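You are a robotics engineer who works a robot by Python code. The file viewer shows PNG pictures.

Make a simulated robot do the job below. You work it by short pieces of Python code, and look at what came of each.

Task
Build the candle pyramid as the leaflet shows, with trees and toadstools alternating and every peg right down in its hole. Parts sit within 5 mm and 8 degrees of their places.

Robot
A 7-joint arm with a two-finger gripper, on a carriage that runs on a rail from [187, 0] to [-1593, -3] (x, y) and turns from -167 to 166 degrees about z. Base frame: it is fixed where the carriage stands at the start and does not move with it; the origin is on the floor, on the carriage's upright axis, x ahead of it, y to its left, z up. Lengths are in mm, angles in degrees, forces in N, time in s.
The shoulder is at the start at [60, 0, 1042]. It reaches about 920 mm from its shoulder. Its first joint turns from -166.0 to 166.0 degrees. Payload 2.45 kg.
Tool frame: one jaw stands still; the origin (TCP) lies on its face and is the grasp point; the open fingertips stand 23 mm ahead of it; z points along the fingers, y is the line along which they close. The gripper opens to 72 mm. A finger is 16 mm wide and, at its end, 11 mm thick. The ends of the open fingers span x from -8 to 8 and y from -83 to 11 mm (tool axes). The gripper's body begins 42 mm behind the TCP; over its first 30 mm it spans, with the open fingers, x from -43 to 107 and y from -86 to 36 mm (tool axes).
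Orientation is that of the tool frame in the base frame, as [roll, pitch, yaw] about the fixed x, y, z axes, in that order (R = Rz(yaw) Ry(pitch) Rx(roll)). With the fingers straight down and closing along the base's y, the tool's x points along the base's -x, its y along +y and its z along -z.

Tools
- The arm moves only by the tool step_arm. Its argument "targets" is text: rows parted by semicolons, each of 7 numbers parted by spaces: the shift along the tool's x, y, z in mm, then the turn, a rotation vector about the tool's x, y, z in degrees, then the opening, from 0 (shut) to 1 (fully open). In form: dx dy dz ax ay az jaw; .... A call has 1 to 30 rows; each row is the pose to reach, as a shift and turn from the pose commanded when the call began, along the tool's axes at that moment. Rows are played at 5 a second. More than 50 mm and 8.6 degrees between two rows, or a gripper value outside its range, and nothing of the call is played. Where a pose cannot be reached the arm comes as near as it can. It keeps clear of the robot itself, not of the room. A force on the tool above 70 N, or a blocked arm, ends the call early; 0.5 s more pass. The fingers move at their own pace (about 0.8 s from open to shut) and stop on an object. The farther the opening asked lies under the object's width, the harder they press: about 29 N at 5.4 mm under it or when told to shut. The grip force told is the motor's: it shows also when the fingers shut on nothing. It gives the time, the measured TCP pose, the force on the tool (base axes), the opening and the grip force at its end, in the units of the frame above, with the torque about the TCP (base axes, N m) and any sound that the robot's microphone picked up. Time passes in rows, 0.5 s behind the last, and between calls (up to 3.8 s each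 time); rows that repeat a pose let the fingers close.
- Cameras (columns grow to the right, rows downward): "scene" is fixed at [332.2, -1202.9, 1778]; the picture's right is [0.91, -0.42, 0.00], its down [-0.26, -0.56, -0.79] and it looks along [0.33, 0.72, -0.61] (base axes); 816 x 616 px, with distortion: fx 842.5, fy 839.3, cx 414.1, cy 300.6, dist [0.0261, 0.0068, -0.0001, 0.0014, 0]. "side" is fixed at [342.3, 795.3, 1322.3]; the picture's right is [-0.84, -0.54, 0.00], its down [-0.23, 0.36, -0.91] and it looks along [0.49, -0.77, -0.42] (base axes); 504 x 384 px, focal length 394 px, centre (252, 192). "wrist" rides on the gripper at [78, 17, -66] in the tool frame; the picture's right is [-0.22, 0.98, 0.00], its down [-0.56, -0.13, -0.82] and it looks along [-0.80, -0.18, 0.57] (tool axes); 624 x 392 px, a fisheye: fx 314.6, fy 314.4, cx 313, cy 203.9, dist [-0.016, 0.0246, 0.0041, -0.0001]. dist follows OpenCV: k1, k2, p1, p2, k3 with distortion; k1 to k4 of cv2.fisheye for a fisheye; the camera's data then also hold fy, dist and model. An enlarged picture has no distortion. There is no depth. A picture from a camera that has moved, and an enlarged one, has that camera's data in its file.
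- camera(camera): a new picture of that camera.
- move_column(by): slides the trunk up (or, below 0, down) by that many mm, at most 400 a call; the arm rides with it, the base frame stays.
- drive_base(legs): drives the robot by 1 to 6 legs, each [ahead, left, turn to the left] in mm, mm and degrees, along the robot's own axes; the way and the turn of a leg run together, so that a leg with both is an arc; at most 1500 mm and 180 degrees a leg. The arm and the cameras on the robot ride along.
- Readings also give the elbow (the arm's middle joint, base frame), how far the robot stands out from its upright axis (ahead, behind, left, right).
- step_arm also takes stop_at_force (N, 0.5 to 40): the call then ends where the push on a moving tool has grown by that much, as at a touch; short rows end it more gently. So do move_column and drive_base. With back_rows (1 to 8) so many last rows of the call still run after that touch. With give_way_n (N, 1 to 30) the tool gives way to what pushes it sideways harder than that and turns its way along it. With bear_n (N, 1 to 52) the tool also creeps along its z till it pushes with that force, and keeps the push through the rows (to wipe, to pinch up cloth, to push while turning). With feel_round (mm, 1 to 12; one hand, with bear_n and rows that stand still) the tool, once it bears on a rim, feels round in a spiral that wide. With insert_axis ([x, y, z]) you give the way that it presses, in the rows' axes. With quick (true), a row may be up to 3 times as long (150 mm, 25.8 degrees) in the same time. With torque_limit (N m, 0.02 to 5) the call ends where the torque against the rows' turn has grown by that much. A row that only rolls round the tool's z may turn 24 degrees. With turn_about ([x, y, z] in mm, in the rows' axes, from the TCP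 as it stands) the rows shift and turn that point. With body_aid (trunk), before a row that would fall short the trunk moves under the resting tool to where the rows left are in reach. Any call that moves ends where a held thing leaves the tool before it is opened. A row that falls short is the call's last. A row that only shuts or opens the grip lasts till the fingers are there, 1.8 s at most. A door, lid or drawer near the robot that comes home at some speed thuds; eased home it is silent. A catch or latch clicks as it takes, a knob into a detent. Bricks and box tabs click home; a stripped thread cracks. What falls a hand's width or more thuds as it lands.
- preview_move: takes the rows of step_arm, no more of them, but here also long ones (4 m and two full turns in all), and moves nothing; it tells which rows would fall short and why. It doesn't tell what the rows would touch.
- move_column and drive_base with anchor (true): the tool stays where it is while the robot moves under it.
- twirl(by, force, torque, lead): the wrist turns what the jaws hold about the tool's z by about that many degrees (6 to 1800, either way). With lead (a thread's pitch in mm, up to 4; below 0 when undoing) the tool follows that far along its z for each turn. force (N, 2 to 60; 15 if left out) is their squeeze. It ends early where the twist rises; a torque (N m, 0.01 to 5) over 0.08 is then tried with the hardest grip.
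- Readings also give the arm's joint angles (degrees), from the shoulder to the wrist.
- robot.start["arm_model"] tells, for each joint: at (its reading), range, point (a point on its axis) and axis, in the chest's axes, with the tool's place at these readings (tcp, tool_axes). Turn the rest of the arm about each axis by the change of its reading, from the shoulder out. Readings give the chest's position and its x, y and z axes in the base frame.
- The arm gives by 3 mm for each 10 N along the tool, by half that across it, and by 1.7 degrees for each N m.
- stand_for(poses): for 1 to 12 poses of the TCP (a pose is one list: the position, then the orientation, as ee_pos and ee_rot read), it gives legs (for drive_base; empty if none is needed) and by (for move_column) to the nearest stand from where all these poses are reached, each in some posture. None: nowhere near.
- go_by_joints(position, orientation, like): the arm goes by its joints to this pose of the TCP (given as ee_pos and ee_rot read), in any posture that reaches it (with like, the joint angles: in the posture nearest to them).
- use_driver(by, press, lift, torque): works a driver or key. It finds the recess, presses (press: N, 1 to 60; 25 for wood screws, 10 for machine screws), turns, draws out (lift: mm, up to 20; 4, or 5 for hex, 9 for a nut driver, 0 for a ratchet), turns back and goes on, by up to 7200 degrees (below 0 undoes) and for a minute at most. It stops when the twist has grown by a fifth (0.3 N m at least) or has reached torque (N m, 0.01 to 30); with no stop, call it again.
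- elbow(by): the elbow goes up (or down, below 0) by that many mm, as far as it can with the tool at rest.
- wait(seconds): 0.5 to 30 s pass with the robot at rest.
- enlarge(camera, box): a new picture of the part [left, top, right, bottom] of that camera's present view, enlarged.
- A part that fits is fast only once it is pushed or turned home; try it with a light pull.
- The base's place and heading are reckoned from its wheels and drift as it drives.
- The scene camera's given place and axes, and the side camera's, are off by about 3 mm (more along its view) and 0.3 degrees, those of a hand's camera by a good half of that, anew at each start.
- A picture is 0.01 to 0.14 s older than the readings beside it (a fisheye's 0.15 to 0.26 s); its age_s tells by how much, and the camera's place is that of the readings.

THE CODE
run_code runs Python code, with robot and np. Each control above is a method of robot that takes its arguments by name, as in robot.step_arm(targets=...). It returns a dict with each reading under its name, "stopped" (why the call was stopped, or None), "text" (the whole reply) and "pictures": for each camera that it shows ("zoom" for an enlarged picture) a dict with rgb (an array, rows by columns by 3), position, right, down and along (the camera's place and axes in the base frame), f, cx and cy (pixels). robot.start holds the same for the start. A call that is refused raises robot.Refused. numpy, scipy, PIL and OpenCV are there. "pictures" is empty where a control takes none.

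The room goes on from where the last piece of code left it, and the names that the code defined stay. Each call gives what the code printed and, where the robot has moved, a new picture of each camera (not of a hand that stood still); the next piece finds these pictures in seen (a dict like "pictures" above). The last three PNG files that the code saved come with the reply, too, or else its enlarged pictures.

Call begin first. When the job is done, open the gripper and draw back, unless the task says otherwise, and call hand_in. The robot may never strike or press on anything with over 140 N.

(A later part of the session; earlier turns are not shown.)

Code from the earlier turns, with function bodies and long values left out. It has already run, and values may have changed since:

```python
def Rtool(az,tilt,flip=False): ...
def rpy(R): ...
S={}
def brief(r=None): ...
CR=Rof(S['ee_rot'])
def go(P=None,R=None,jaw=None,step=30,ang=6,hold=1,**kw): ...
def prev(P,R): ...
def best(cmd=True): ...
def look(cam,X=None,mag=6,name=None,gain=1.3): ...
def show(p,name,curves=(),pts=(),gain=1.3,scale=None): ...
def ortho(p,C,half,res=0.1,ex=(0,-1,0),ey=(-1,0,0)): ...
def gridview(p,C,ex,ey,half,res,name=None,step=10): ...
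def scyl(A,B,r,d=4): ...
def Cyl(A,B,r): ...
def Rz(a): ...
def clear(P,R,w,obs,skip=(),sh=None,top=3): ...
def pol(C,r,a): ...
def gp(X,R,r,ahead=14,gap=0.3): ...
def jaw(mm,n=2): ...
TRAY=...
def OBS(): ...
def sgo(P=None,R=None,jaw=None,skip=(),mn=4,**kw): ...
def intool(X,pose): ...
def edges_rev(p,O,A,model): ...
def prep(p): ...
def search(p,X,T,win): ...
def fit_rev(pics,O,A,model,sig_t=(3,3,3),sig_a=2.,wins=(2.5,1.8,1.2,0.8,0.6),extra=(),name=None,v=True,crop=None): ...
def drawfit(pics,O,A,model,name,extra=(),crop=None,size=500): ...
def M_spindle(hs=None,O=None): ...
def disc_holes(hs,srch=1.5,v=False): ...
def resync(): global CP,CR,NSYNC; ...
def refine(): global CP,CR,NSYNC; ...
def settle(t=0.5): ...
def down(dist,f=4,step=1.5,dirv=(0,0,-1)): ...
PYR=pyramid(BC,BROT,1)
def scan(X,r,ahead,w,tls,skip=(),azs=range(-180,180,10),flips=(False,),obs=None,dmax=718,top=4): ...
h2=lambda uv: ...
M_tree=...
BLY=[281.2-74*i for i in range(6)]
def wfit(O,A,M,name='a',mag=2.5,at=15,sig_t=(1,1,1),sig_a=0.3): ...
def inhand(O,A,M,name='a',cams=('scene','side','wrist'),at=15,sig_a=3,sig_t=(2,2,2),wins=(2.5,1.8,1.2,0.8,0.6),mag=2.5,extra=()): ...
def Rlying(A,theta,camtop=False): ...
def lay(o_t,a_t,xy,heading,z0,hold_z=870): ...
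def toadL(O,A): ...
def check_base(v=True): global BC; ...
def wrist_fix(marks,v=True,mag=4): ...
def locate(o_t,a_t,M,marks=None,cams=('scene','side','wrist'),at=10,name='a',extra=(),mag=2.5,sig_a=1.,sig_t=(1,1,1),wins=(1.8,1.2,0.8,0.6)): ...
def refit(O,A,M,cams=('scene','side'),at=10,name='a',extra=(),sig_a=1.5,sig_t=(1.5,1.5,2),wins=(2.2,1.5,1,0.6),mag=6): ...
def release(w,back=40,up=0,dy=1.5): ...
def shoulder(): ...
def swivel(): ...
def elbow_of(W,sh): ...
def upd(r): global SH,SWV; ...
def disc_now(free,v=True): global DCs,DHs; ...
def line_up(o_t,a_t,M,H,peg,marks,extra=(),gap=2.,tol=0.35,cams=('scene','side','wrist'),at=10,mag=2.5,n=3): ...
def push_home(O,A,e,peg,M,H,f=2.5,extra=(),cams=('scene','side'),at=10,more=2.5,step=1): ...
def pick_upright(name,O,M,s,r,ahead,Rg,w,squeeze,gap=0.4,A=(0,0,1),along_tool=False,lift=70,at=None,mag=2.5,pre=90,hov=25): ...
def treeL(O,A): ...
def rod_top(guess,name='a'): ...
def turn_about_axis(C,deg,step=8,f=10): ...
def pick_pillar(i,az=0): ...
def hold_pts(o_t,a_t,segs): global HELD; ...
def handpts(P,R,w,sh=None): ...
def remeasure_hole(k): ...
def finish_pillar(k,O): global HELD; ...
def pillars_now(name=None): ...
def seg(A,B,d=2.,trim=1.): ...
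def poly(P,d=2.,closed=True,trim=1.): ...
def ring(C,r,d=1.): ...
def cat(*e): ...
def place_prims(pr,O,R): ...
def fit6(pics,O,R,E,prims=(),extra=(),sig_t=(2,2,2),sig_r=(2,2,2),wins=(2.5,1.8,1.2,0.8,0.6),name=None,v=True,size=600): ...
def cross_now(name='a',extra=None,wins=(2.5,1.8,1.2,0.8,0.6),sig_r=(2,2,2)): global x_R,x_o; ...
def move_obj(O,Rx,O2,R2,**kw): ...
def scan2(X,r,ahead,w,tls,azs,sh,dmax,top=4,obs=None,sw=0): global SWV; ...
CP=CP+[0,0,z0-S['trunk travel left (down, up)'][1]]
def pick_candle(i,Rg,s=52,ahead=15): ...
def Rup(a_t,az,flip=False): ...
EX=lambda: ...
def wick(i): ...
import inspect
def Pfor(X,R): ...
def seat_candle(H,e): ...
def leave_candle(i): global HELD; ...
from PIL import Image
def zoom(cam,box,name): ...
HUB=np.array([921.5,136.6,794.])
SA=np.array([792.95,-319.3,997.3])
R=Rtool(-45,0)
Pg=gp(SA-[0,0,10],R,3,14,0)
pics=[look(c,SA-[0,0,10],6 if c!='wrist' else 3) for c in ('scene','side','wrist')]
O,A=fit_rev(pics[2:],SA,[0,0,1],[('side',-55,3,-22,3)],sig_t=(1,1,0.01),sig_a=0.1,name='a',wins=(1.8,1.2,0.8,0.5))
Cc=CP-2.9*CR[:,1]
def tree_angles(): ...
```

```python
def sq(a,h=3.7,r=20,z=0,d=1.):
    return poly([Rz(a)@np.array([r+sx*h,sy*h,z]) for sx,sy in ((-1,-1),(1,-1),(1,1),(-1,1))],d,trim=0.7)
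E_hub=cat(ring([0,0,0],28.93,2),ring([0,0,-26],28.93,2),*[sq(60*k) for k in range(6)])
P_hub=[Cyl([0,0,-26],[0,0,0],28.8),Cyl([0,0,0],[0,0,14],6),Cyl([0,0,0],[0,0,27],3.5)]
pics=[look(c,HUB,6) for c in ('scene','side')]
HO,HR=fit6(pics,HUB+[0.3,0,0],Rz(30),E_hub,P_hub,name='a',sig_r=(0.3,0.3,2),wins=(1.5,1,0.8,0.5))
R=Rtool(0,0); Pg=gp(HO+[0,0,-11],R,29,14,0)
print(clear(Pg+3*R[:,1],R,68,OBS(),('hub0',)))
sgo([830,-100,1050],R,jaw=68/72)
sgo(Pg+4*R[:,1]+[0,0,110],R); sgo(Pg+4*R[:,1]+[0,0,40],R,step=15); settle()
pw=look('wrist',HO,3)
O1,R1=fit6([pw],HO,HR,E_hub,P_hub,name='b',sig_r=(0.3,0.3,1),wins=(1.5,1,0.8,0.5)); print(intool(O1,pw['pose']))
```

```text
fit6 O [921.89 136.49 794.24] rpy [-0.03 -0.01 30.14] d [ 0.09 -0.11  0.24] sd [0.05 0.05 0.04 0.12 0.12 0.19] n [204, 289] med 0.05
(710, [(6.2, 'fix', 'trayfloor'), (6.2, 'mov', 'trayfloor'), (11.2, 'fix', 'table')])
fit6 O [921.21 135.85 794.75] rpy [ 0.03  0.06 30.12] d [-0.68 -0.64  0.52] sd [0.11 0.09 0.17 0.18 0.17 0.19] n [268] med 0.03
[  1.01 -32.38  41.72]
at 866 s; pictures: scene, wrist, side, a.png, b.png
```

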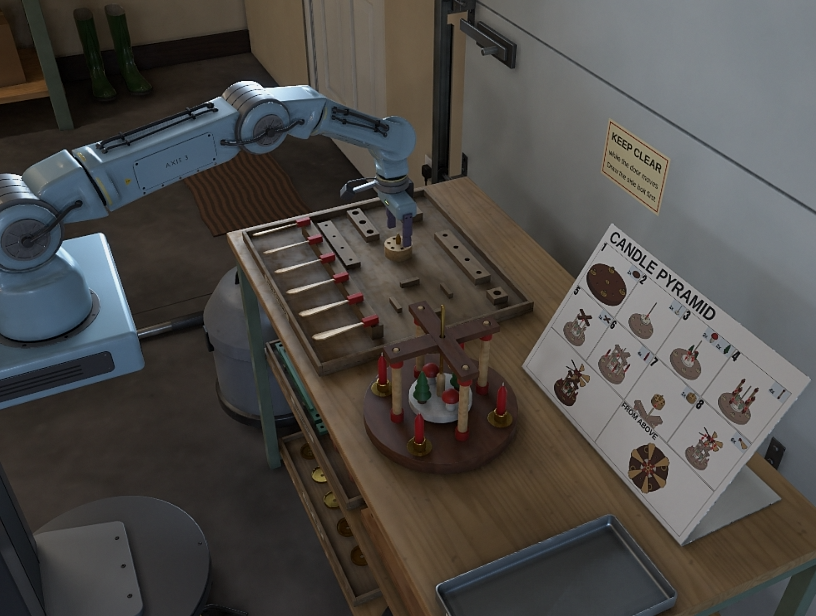

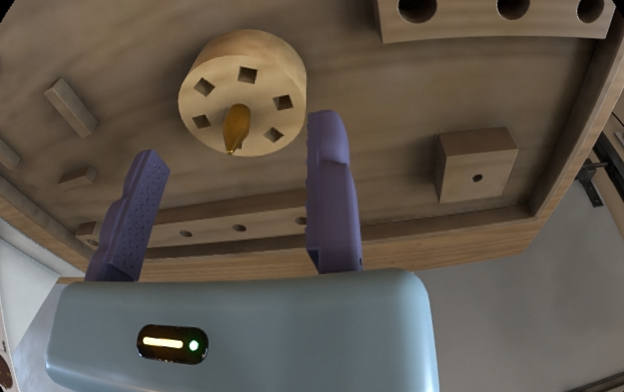

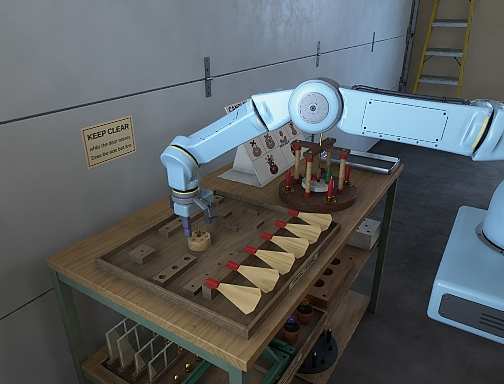

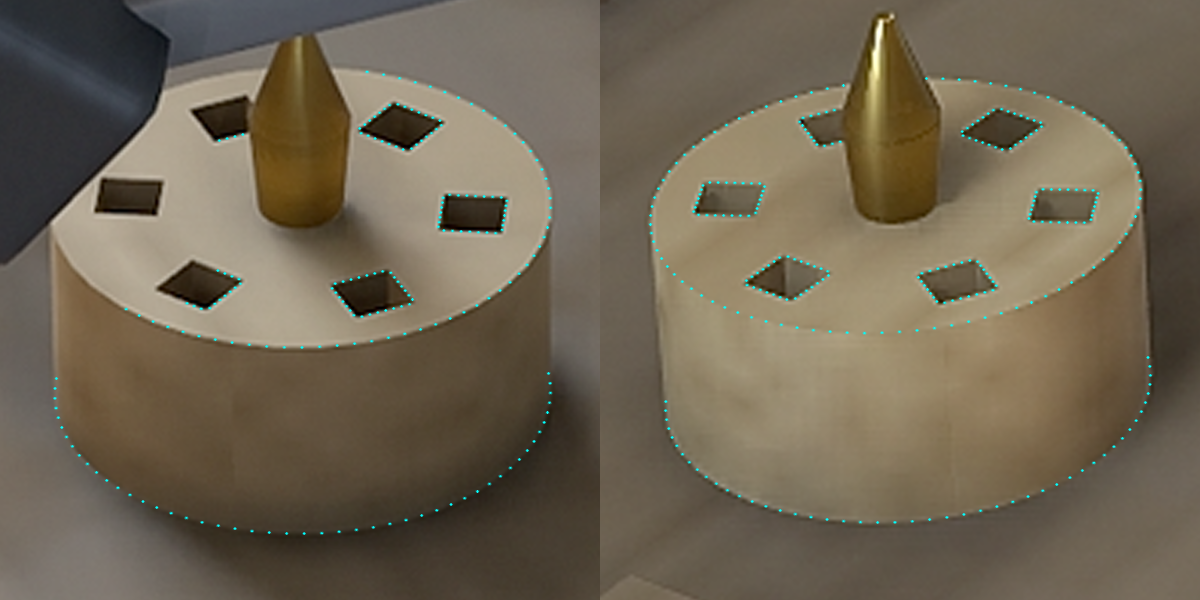

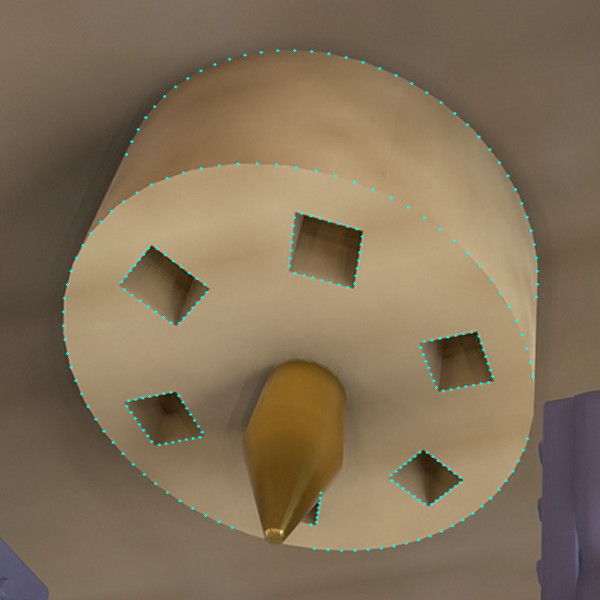

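```python
sgo(CP+0.9*CR[:,0]+[0,0,-38],step=8,skip=('hub0',),mn=2); settle()
pw=look('wrist',HO,2.5); O1,R1=fit6([pw],HO,HR,E_hub,P_hub,sig_r=(0.3,0.3,1),wins=(1.5,1,0.8,0.5)); ct=intool(O1,pw['pose']); print(ct)
assert abs(ct[1]+32.4)<2
go(CP+(ct[1]+29.1)*CR[:,1]); settle(); jaw(53,3); brief()
TRAY.pop('hub0')
r=down(15,6,step=2.5,dirv=(0,0,1))
go(CP+[0,0,110],step=20); settle(); brief()
pose=best(); Og=pose[0]+pose[1]@np.array([ct[0],-29,ct[2]])
pics=[look(c,Og,6 if c!='wrist' else 2.5) for c in ('scene','side','wrist')]
O1,R1=fit6(pics,Og,HR,E_hub,P_hub,name='a',wins=(2,1.5,1,0.8,0.5))
h_o=intool(O1,pose); h_R=pose[1].T@R1; print(h_o,rpy(h_R))
```

```text
fit6 O [920.94 136.06 794.6 ] rpy [ 0.08  0.07 30.12] d [-0.95 -0.44  0.36] sd [0.12 0.1  0.13 0.17 0.16 0.24] n [256] med 0.03
[  0.28 -32.81   4.26]
t 870.3 pos [921.4 166.3 797.2] rot [-179.7   -0.1  179.7] F [ 0.7  0.4 -0.9] M [-0.03  0.04  0.  ] w 56.7 g 17.7 stop None
went 14.57 F [0.0, -0.2, -0.3] stop None
t 874.3 pos [921.4 165.7 922.2] rot [-179.7   -0.1  179.7] F [-0.4 -0.4 -0.2] M [0.03 0.01 0.02] w 56.7 g 18.0 stop None
fit6 O [921.57 137.02 919.36] rpy [ 0.05  0.53 29.71] d [0.6  0.24 1.07] sd [0.06 0.06 0.05 0.14 0.14 0.23] n [165, 186, 233] med 0.15
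[ -0.31 -28.76   3.18] [-179.71   -0.28  150.  ]
at 874 s; pictures: scene, wrist, side, a.png
```

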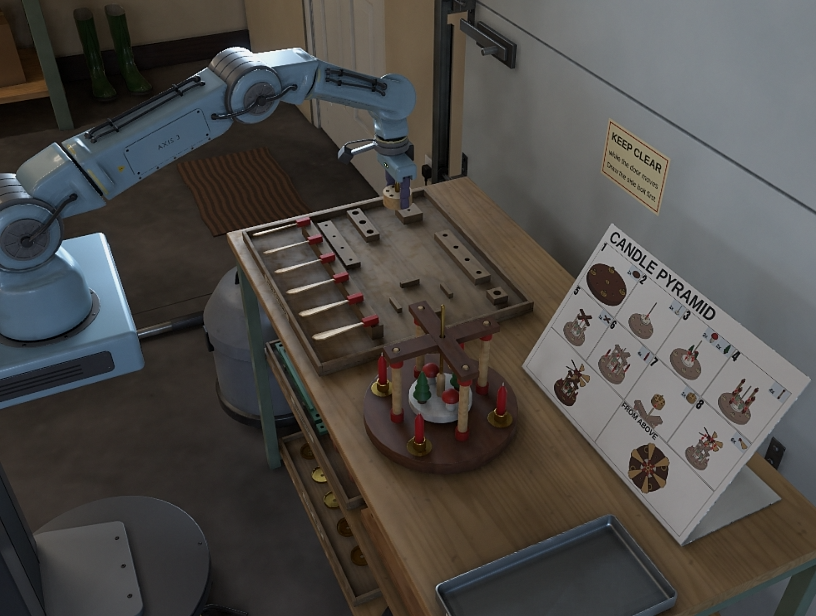

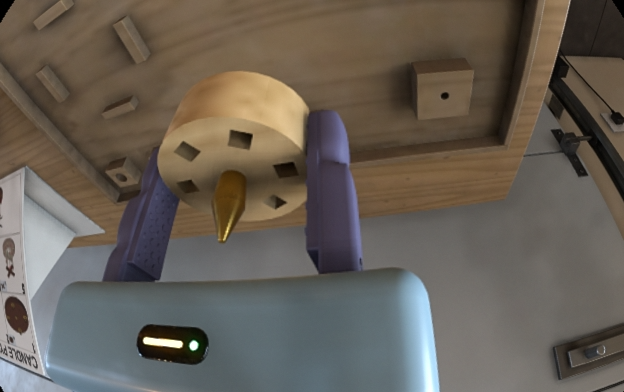

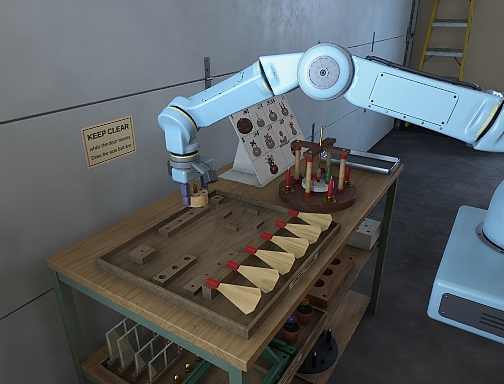

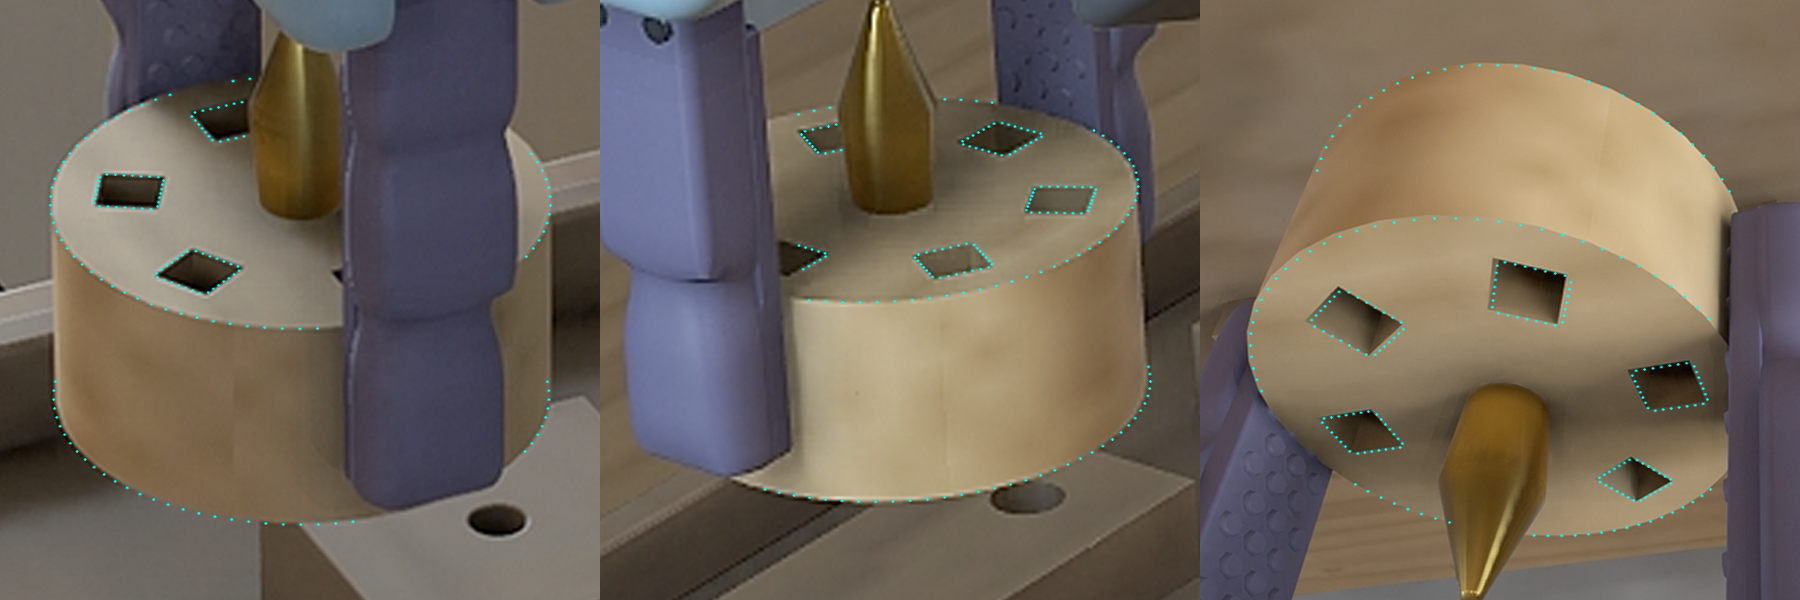

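```python
HELD=h_o+scyl([0,0,-26],[0,0,0],29,4)@h_R.T
Pv=np.array([640,370,1180.]); d=np.array([342.3,795.3,1322.3])-Pv; print(np.degrees(np.arctan2(d[1],d[0])),np.degrees(np.arccos(-d[2]/np.linalg.norm(d))))
sgo([780,220,1080],Rtool(50,20))
Rv=Rtool(112,98)
print(prev(Pv,Rv))
sgo(Pv,Rv,ang=6); settle(); print(S['joint angles'])
pose=best(); Og=pose[0]+pose[1]@h_o; Rg=pose[1]@h_R
p=look('side',Og-26*Rg[:,2],6,'b')
O1,R1=fit6([p],Og,Rg,E_hub,P_hub,name='c',wins=(2,1.5,1,0.8,0.5),sig_r=(0.5,0.5,0.5),sig_t=(1,1,1))
gridview(p,O1-26*R1[:,2],R1[:,0],R1[:,1],12,0.03,'a',step=2); print(R1.T@(p['position']-O1+26*R1[:,2]))
```

```text
124.99111603754133 105.32870803417198
every row is in reach
[20.7, 94.8, 102.2, 105.4, -17.4, 32.2, -85.5]
fit6 O [ 665.17  383.4  1179.42] rpy [-105.38  -58.89 -144.45] d [-0.33  0.17  0.07] sd [0.41 0.5  0.2  0.32 0.47 0.31] n [123] med 0.04
[ 136.54   87.93 -497.99]
at 882 s; pictures: scene, wrist, side, b.png, c.png, a.png
```

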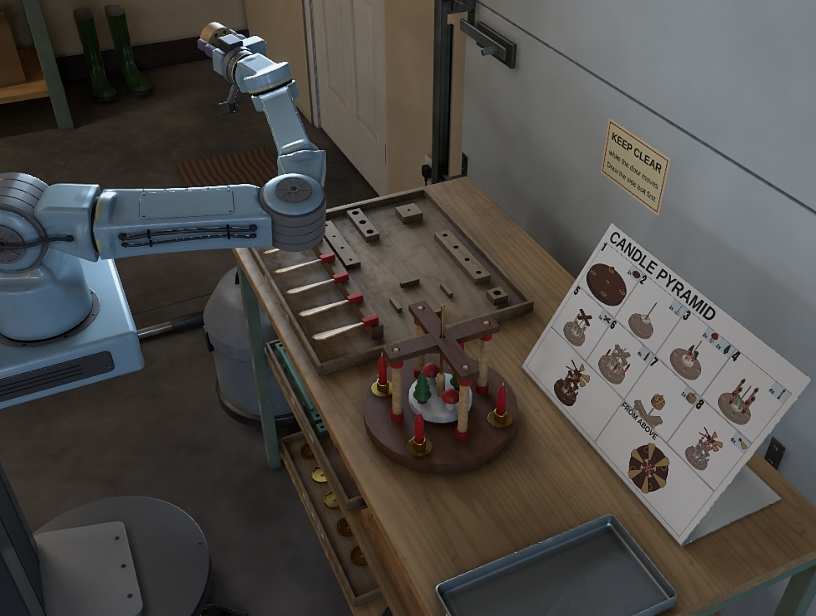

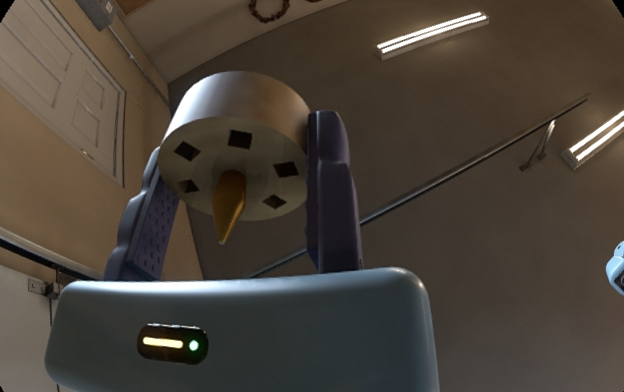

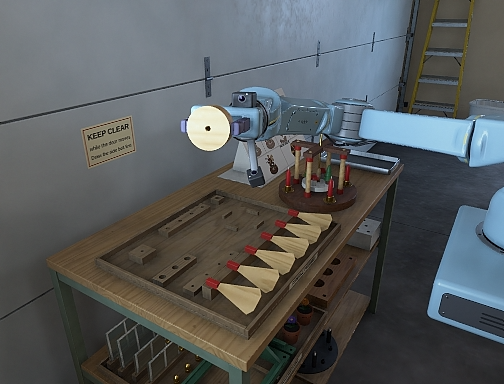

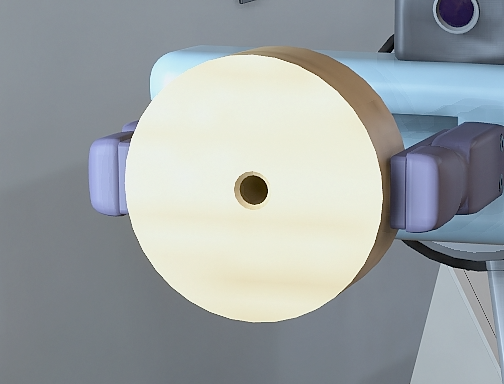

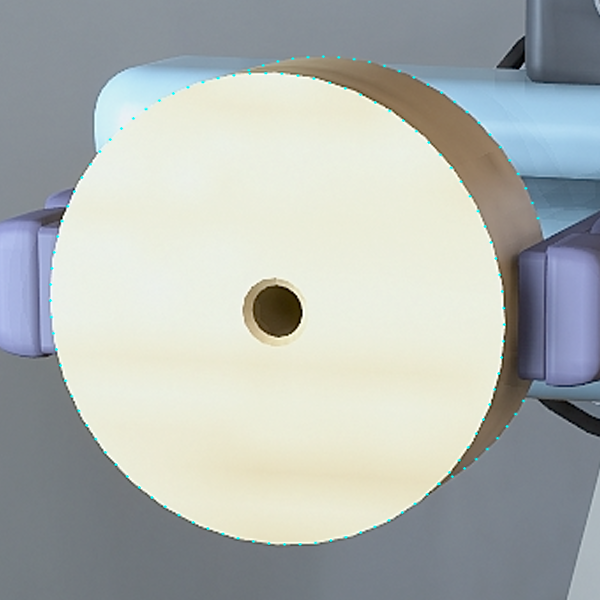

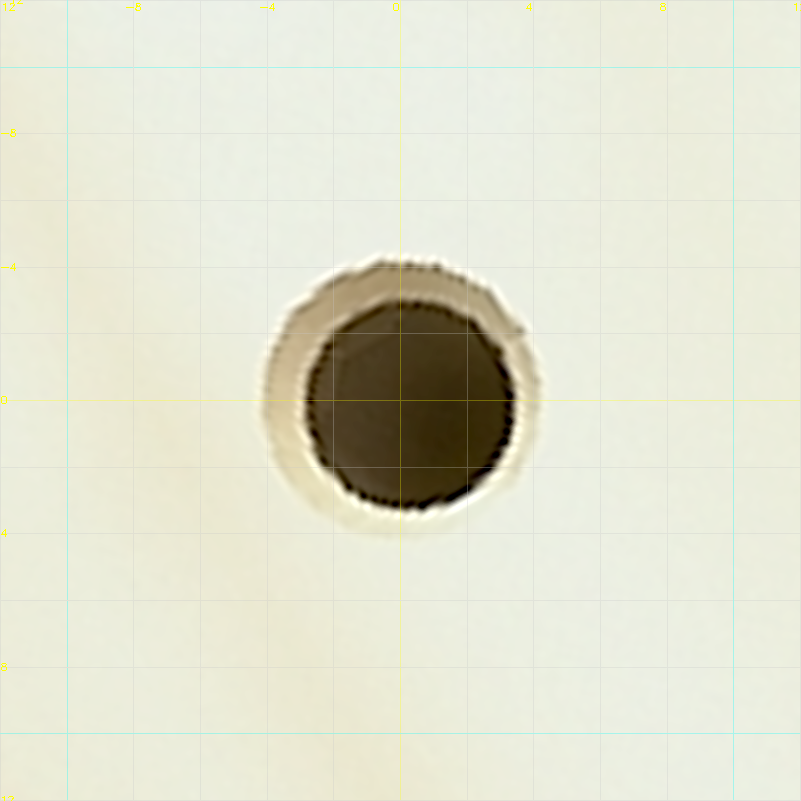

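```python
print(S['elbow'])
r=upd(robot.elbow(by=120)); print(S['elbow'],S['joint angles'],r['stopped']); 
sgo(Pv,Rtool(119,101),ang=6); settle(); print(S['joint angles'],S['elbow'])
pose=best(); Og=pose[0]+pose[1]@h_o; Rg=pose[1]@h_R
p=look('side',Og-26*Rg[:,2],6)
O1,R1=fit6([p],Og,Rg,E_hub,P_hub,wins=(2,1.5,1,0.8,0.5),sig_r=(0.5,0.5,0.5),sig_t=(1,1,1))
im=ortho(p,O1-26*R1[:,2],5,0.0125,R1[:,0],R1[:,1]).astype(float); c=im[300:500,300:500].mean(); 
Image.fromarray(np.clip((im-0.55*c)*255/(1.2*c),0,255).astype(np.uint8)).save('a.png'); v=R1.T@(p['position']-O1+26*R1[:,2]); print(v[:2]/-v[2])
```

```text
[636.1, -111.1, 1080.2]
[624.9, -110.7, 1198.2] [21.7, 76.5, 84.1, 105.4, 30.4, 39.7, -129.7] None
[19.2, 77.5, 82.8, 100.4, 23.5, 51.6, -129.0] [630.8, -94.6, 1190.5]
fit6 O [ 663.38  386.79 1179.69] rpy [-110.73  -58.16 -132.53] d [-0.07  0.52 -0.17] sd [0.41 0.51 0.2  0.35 0.46 0.33] n [120] med 0.04
[0.15 0.09]
at 885 s; pictures: scene, wrist, side, a.png
```

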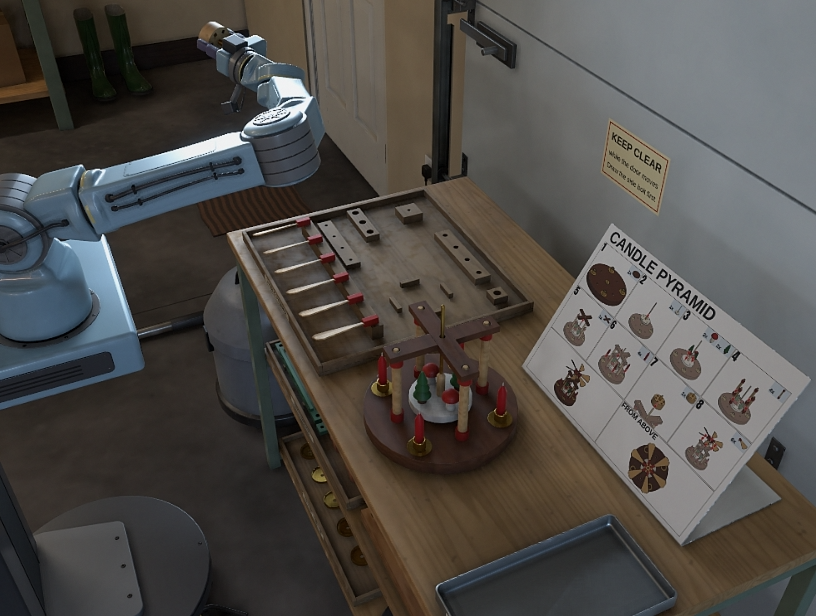

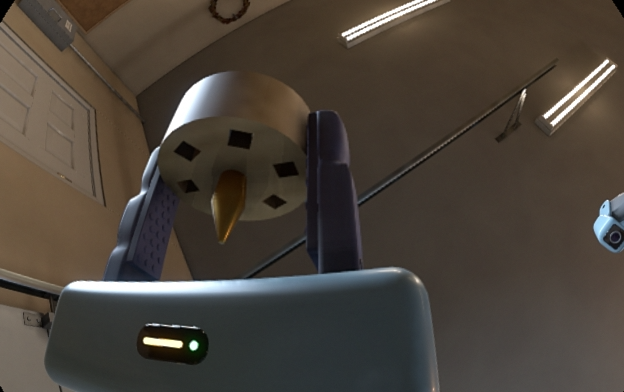

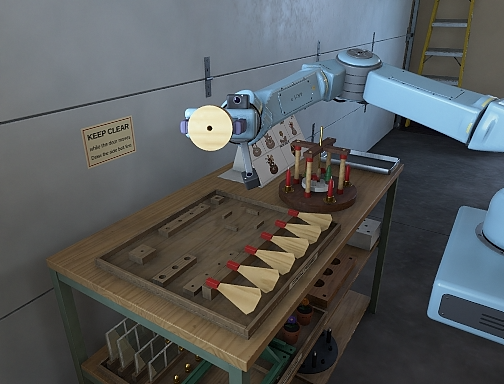

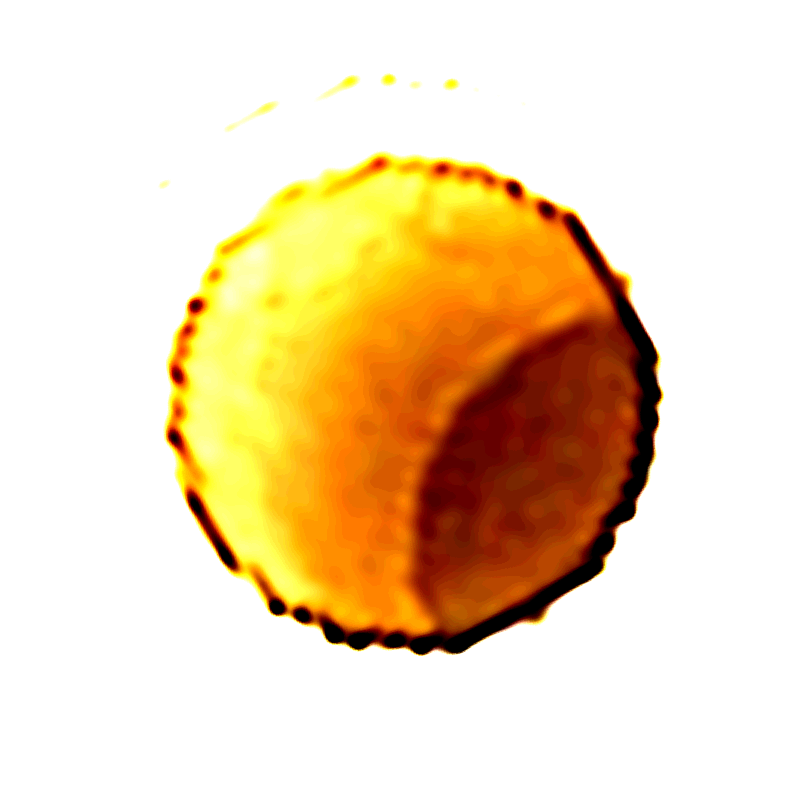

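```python
sgo([780,220,1120],Rtool(50,25),ang=6); print(S['joint angles'],S['elbow'])
R=Rz(0.7)@h_R.T
sgo([800,-50,1110],Rtool(-10,0)); print(S['joint angles'],S['elbow'])
Ht=SA+[0,0,26]
sgo(Ht+[0,0,45]-R@h_o,R); settle(); print(S['joint angles'],S['elbow'])
sgo(Ht+[0,0,12]-R@h_o,R,step=10); settle()
def hubfit(Og,Rg,name='a',cams=('scene','side'),extra=(),**kw):
    pics=[look(c,Og,6 if c!='wrist' else 2.5) for c in cams]
    return fit6(pics,Og,Rg,E_hub,P_hub,name=name,extra=extra,wins=(2,1.5,1,0.8,0.5),**kw)
pose=best(); O1,R1=hubfit(pose[0]+pose[1]@h_o,pose[1]@h_R,sig_r=(1,1,1))
print(O1-26*R1[:,2]-SA); rod_top(SA,'b')
```

```text
[-10.7, 29.0, 10.7, 97.2, 3.6, 38.5, -50.9] [467.6, 47.9, 1442.8]
[-5.6, 34.9, -16.8, 86.1, -8.9, 71.2, -23.2] [508.1, 12.6, 1418.6]
[17.7, 48.3, -19.6, 68.0, -5.9, 77.3, -30.2] [550.7, -110.2, 1348.7]
fit6 O [ 793.18 -319.03 1033.87] rpy [-0.12 -0.72  1.18] d [-0.64  0.65 -0.81] sd [0.06 0.08 0.04 0.15 0.15 0.26] n [194, 208] med 0.06
[ 0.56  0.23 10.58]
at 898 s; pictures: scene, wrist, side, a.png, b.png
```

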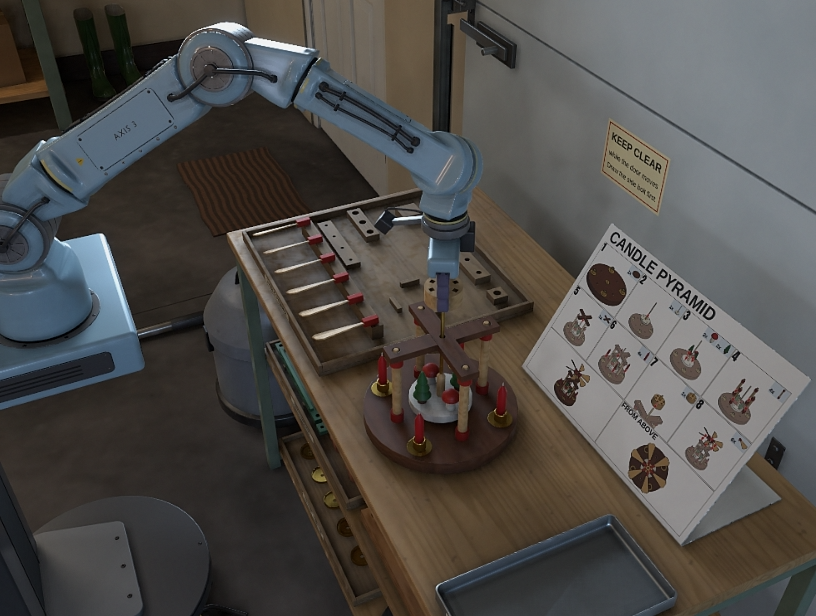

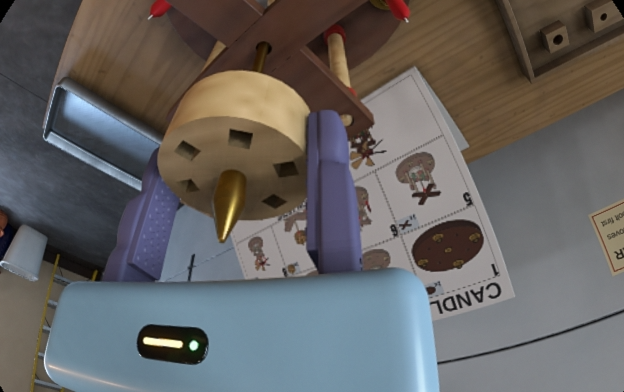

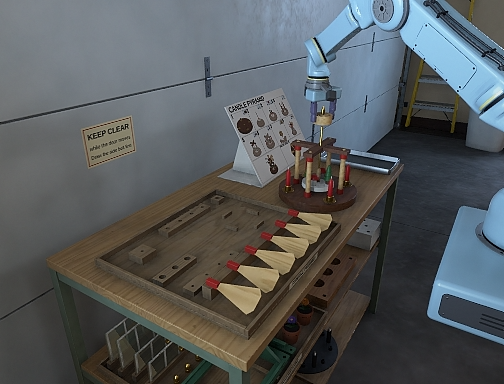

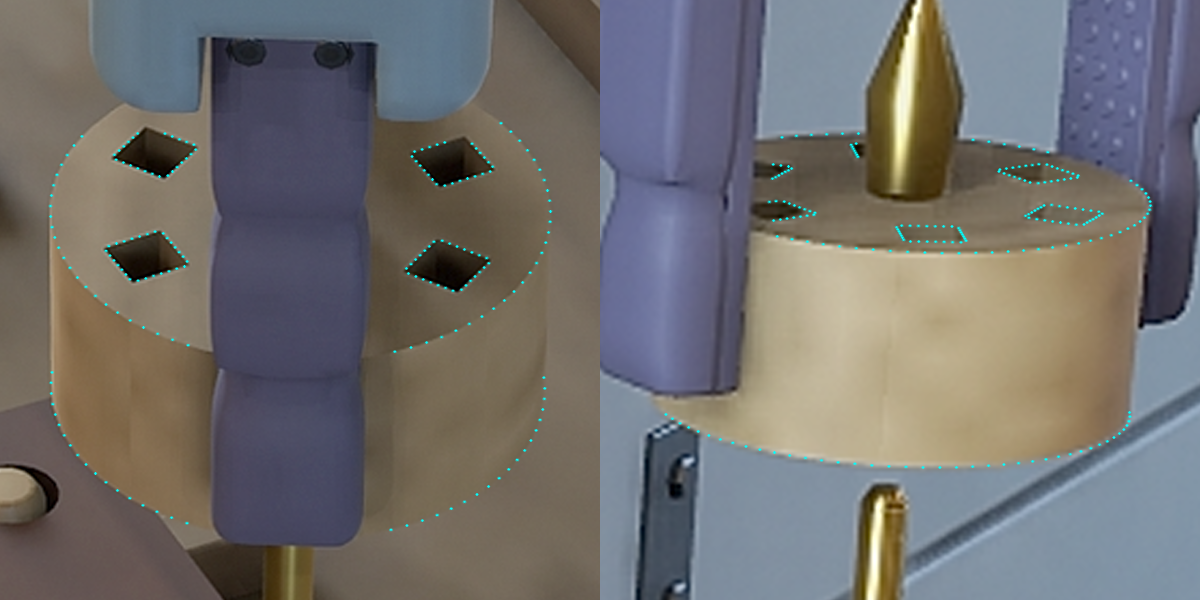

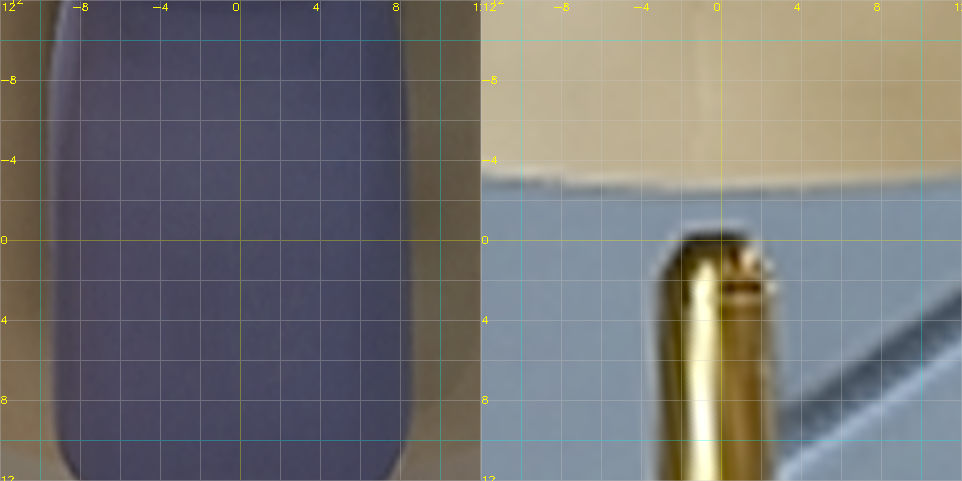

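```python
SA=np.array([793.1,-319.3,997.4])
move_obj(O1,R1,SA+[0,0,29],Rz(0.7),step=5); settle()
for k in range(3):
    O1,R1=hubfit(SA+[0,0,29],Rz(0.7),sig_r=(1,1,1)); e=O1-26*R1[:,2]-SA; print(e)
    if np.hypot(*e[:2])<0.5: break
    go(CP+[-e[0],-e[1],0]); settle()
Pb=best(False)[0]
r=down(e[2]+25,4,step=1); dz=best(False)[0]-Pb
O2,R2=hubfit(O1+dz,R1,sig_r=(1,1,1)); print('depth',SA[2]-(O2[2]-26)); brief()
```

```text
fit6 O [ 793.72 -319.28 1026.27] rpy [0.35 0.16 0.7 ] d [ 0.62  0.02 -0.13] sd [0.06 0.08 0.04 0.14 0.16 0.27] n [189, 210] med 0.05
[0.55 0.18 2.87]
fit6 O [ 793.73 -319.26 1026.26] rpy [0.36 0.16 0.68] d [ 0.63  0.04 -0.14] sd [0.06 0.08 0.04 0.14 0.16 0.27] n [190, 210] med 0.05
[0.56 0.2  2.86]
fit6 O [ 792.41 -319.75 1027.11] rpy [0.39 0.12 0.67] d [-0.69 -0.45  0.71] sd [0.06 0.08 0.05 0.15 0.16 0.28] n [175, 207] med 0.05
[-0.74 -0.28  3.71]
  >> stopped in row 29: the force on the tool changed by as much as was asked; the commanded pose now lies on the row's line, as far along as the tool got
went 25.94 F [0.1, -0.2, 0.2] stop stopped in row 29: the force on the tool changed by as much as was asked; the commanded pose now lies on the row's line, as far along as the tool got
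fit6 O [ 792.86 -319.35 1001.39] rpy [0.36 0.15 0.72] d [ 0.09  0.7  -0.26] sd [0.06 0.08 0.05 0.15 0.16 0.27] n [167, 208] med 0.05
depth 22.00544737582925
t 908.8 pos [ 807.3 -295.5 1004.7] rot [-179.8   -0.4  150.3] F [ 0.1 -0.2  0.2] M [-0.01 -0.04 -0.02] w 56.7 g 17.8 stop stopped in row 29: the force on the tool changed by as much as was asked; the commanded pose now lies on the row's line, as far along as the tool got
at 909 s; pictures: scene, wrist, side, a.png
```

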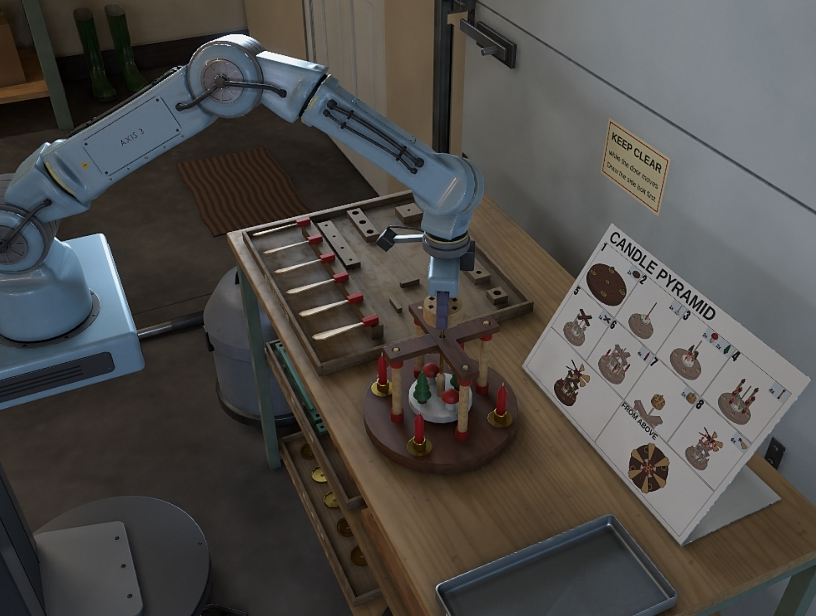

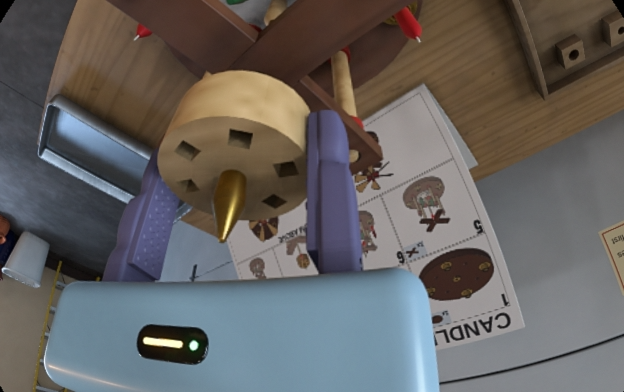

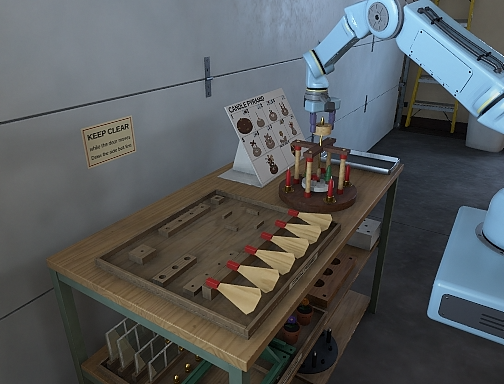

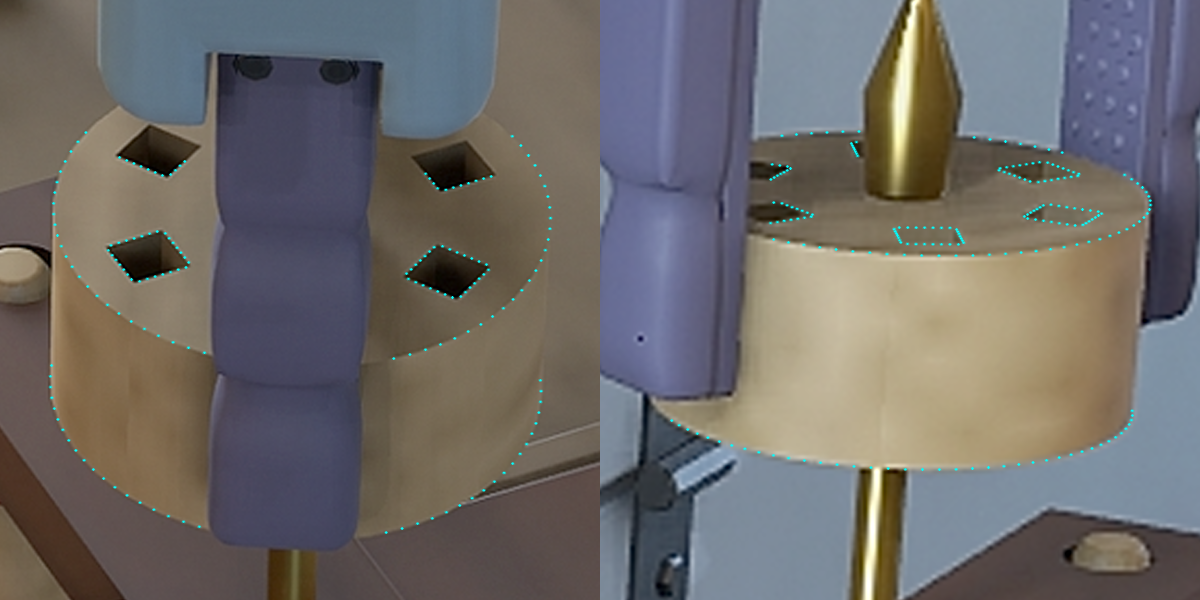

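```python
HELD=None; jaw(68,3); go(CP+3*CR[:,1],step=2); go(CP+[0,0,60],step=10); 
PYR['hub']=place_prims(P_hub,O2,R2)
sgo([780,-120,1100],Rtool(-10,0),jaw=30/72); settle()
HO,HR=hubfit(O2,R2,sig_r=(1,1,3))
print(TRAY['B0'],TRAY['B5'],BLY)
X=np.array([755,BLY[5],803.])
look('scene',X,6,'b'); look('side',[755,BLY[0],803.],6,'c')
```

```text
fit6 O [ 792.81 -319.21 1001.37] rpy [0.13 0.02 0.65] d [-0.05  0.13 -0.02] sd [0.05 0.06 0.03 0.11 0.11 0.2 ] n [277, 280] med 0.06
[('b', array([764.  , 281.2 , 804.35]), array([15.  ,  6.  ,  7.35]), array([[1., 0., 0.],
       [0., 1., 0.],
       [0., 0., 1.]])), ('b', array([680. , 281.2, 803.5]), array([26. , 29.5,  1.5]), array([[ 1.  ,  0.  ,  0.  ],
       [ 0.  ,  0.87,  0.5 ],
       [ 0.  , -0.5 ,  0.87]])), ('b', array([727. , 281.2, 803.5]), array([23. , 19. ,  1.5]), array([[ 1.  ,  0.  ,  0.  ],
       [ 0.  ,  0.87,  0.5 ],
       [ 0.  , -0.5 ,  0.87]]))] [('b', array([764.  , -88.8 , 804.35]), array([15.  ,  6.  ,  7.35]), array([[1., 0., 0.],
       [0., 1., 0.],
       [0., 0., 1.]])), ('b', array([680. , -88.8, 803.5]), array([26. , 29.5,  1.5]), array([[ 1.  ,  0.  ,  0.  ],
       [ 0.  ,  0.87,  0.5 ],
       [ 0.  , -0.5 ,  0.87]])), ('b', array([727. , -88.8, 803.5]), array([23. , 19. ,  1.5]), array([[ 1.  ,  0.  ,  0.  ],
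       [ 0.  ,  0.87,  0.5 ],
       [ 0.  , -0.5 ,  0.87]]))] [281.2, 207.2, 133.2, 59.19999999999999, -14.800000000000011, -88.80000000000001]
at 915 s; pictures: scene, wrist, side, a.png, b.png, c.png
```

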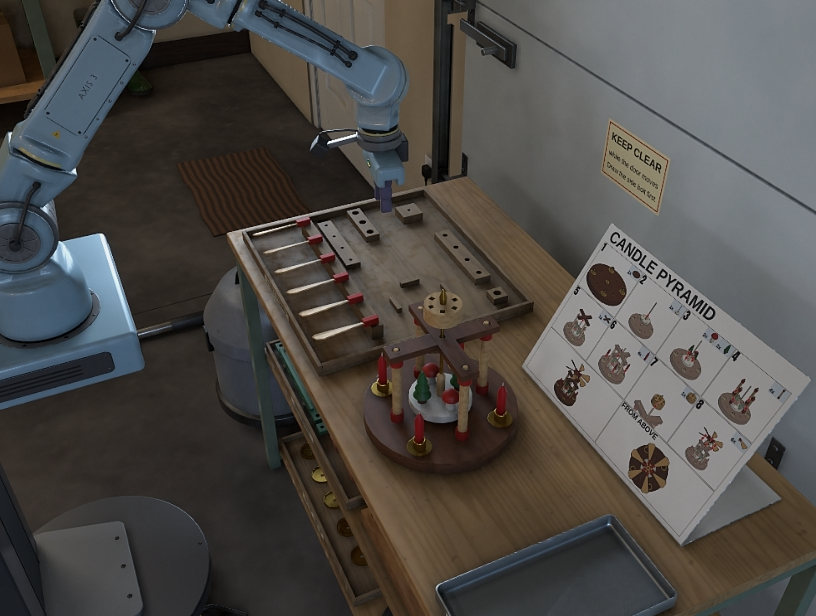

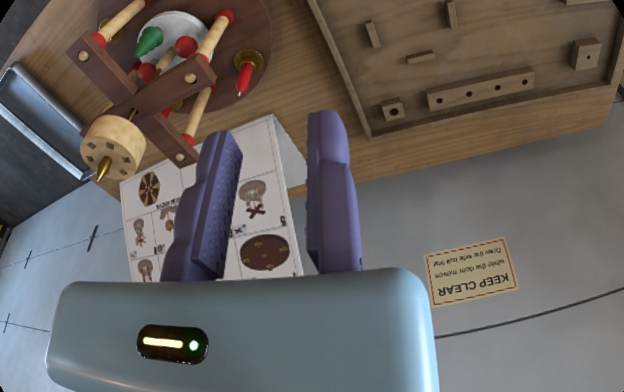

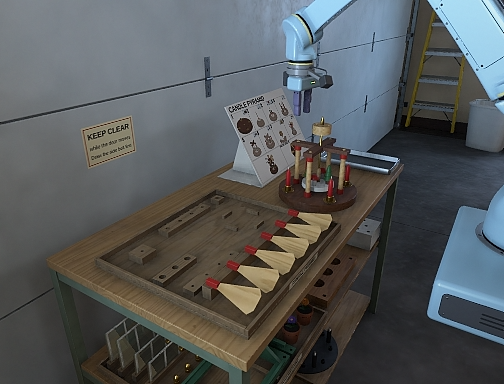

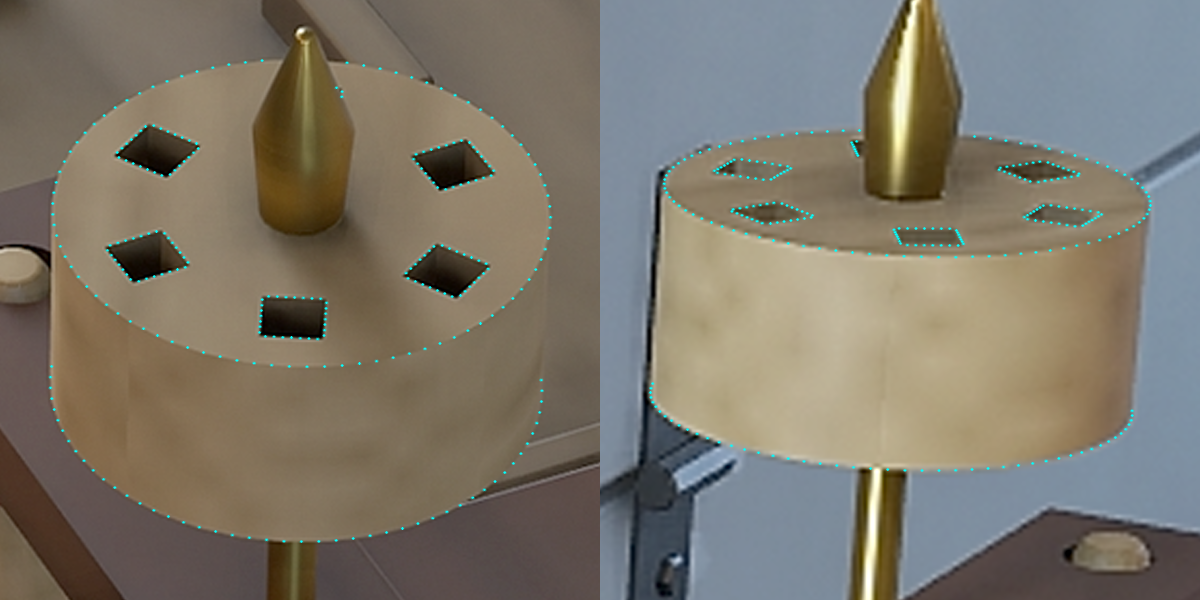

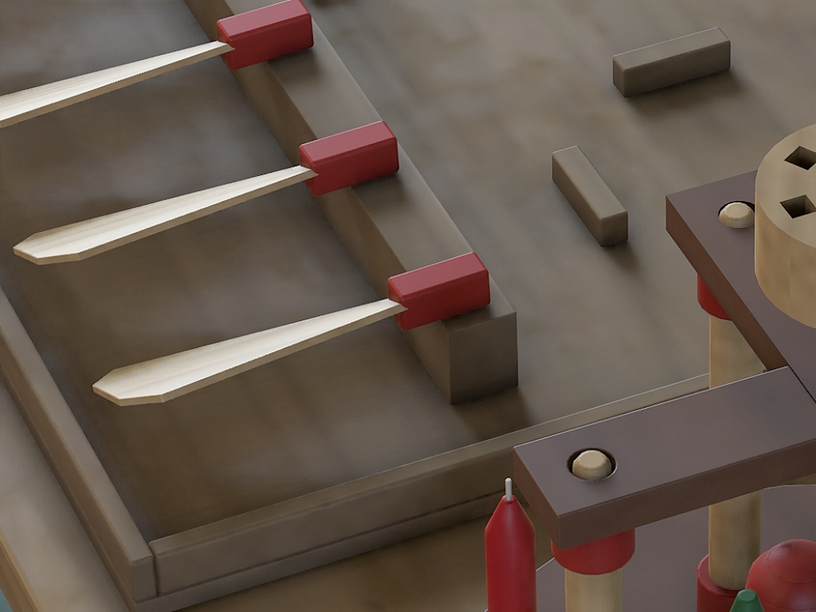

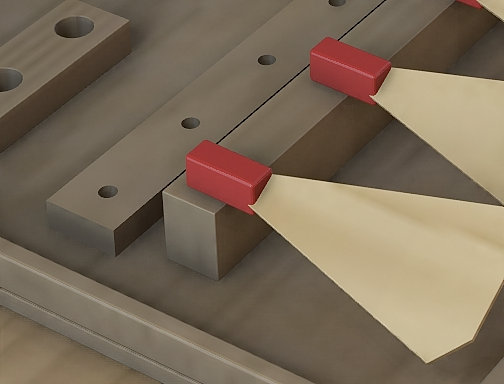

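```python
PYR['hub']=place_prims(P_hub,HO,HR)
i=1; X=np.array([760,BLY[i],804.])
R=Rtool(-90,0)
sgo([770,60,1000],Rtool(-50,0)); sgo([745,BLY[i]-20,875],R); settle()
pw=look('wrist',X,4,'a'); pw2=look('wrist',X-[45,0,0],1.8,'b')
pd=look('side',X,6); ps=look('scene',X,6)
ex=np.array([1.,0,0]); 
ims=[gridview(pw,[764,BLY[i]+6,804.5],ex,(0,0,-1),20,0.06,step=2),gridview(pw,[764,BLY[i],811.5],ex,(0,-1,0),20,0.06,step=2)]
Image.fromarray(np.hstack(ims)).save('c.png')
```

```text
at 921 s; pictures: scene, wrist, side, a.png, b.png, c.png
```

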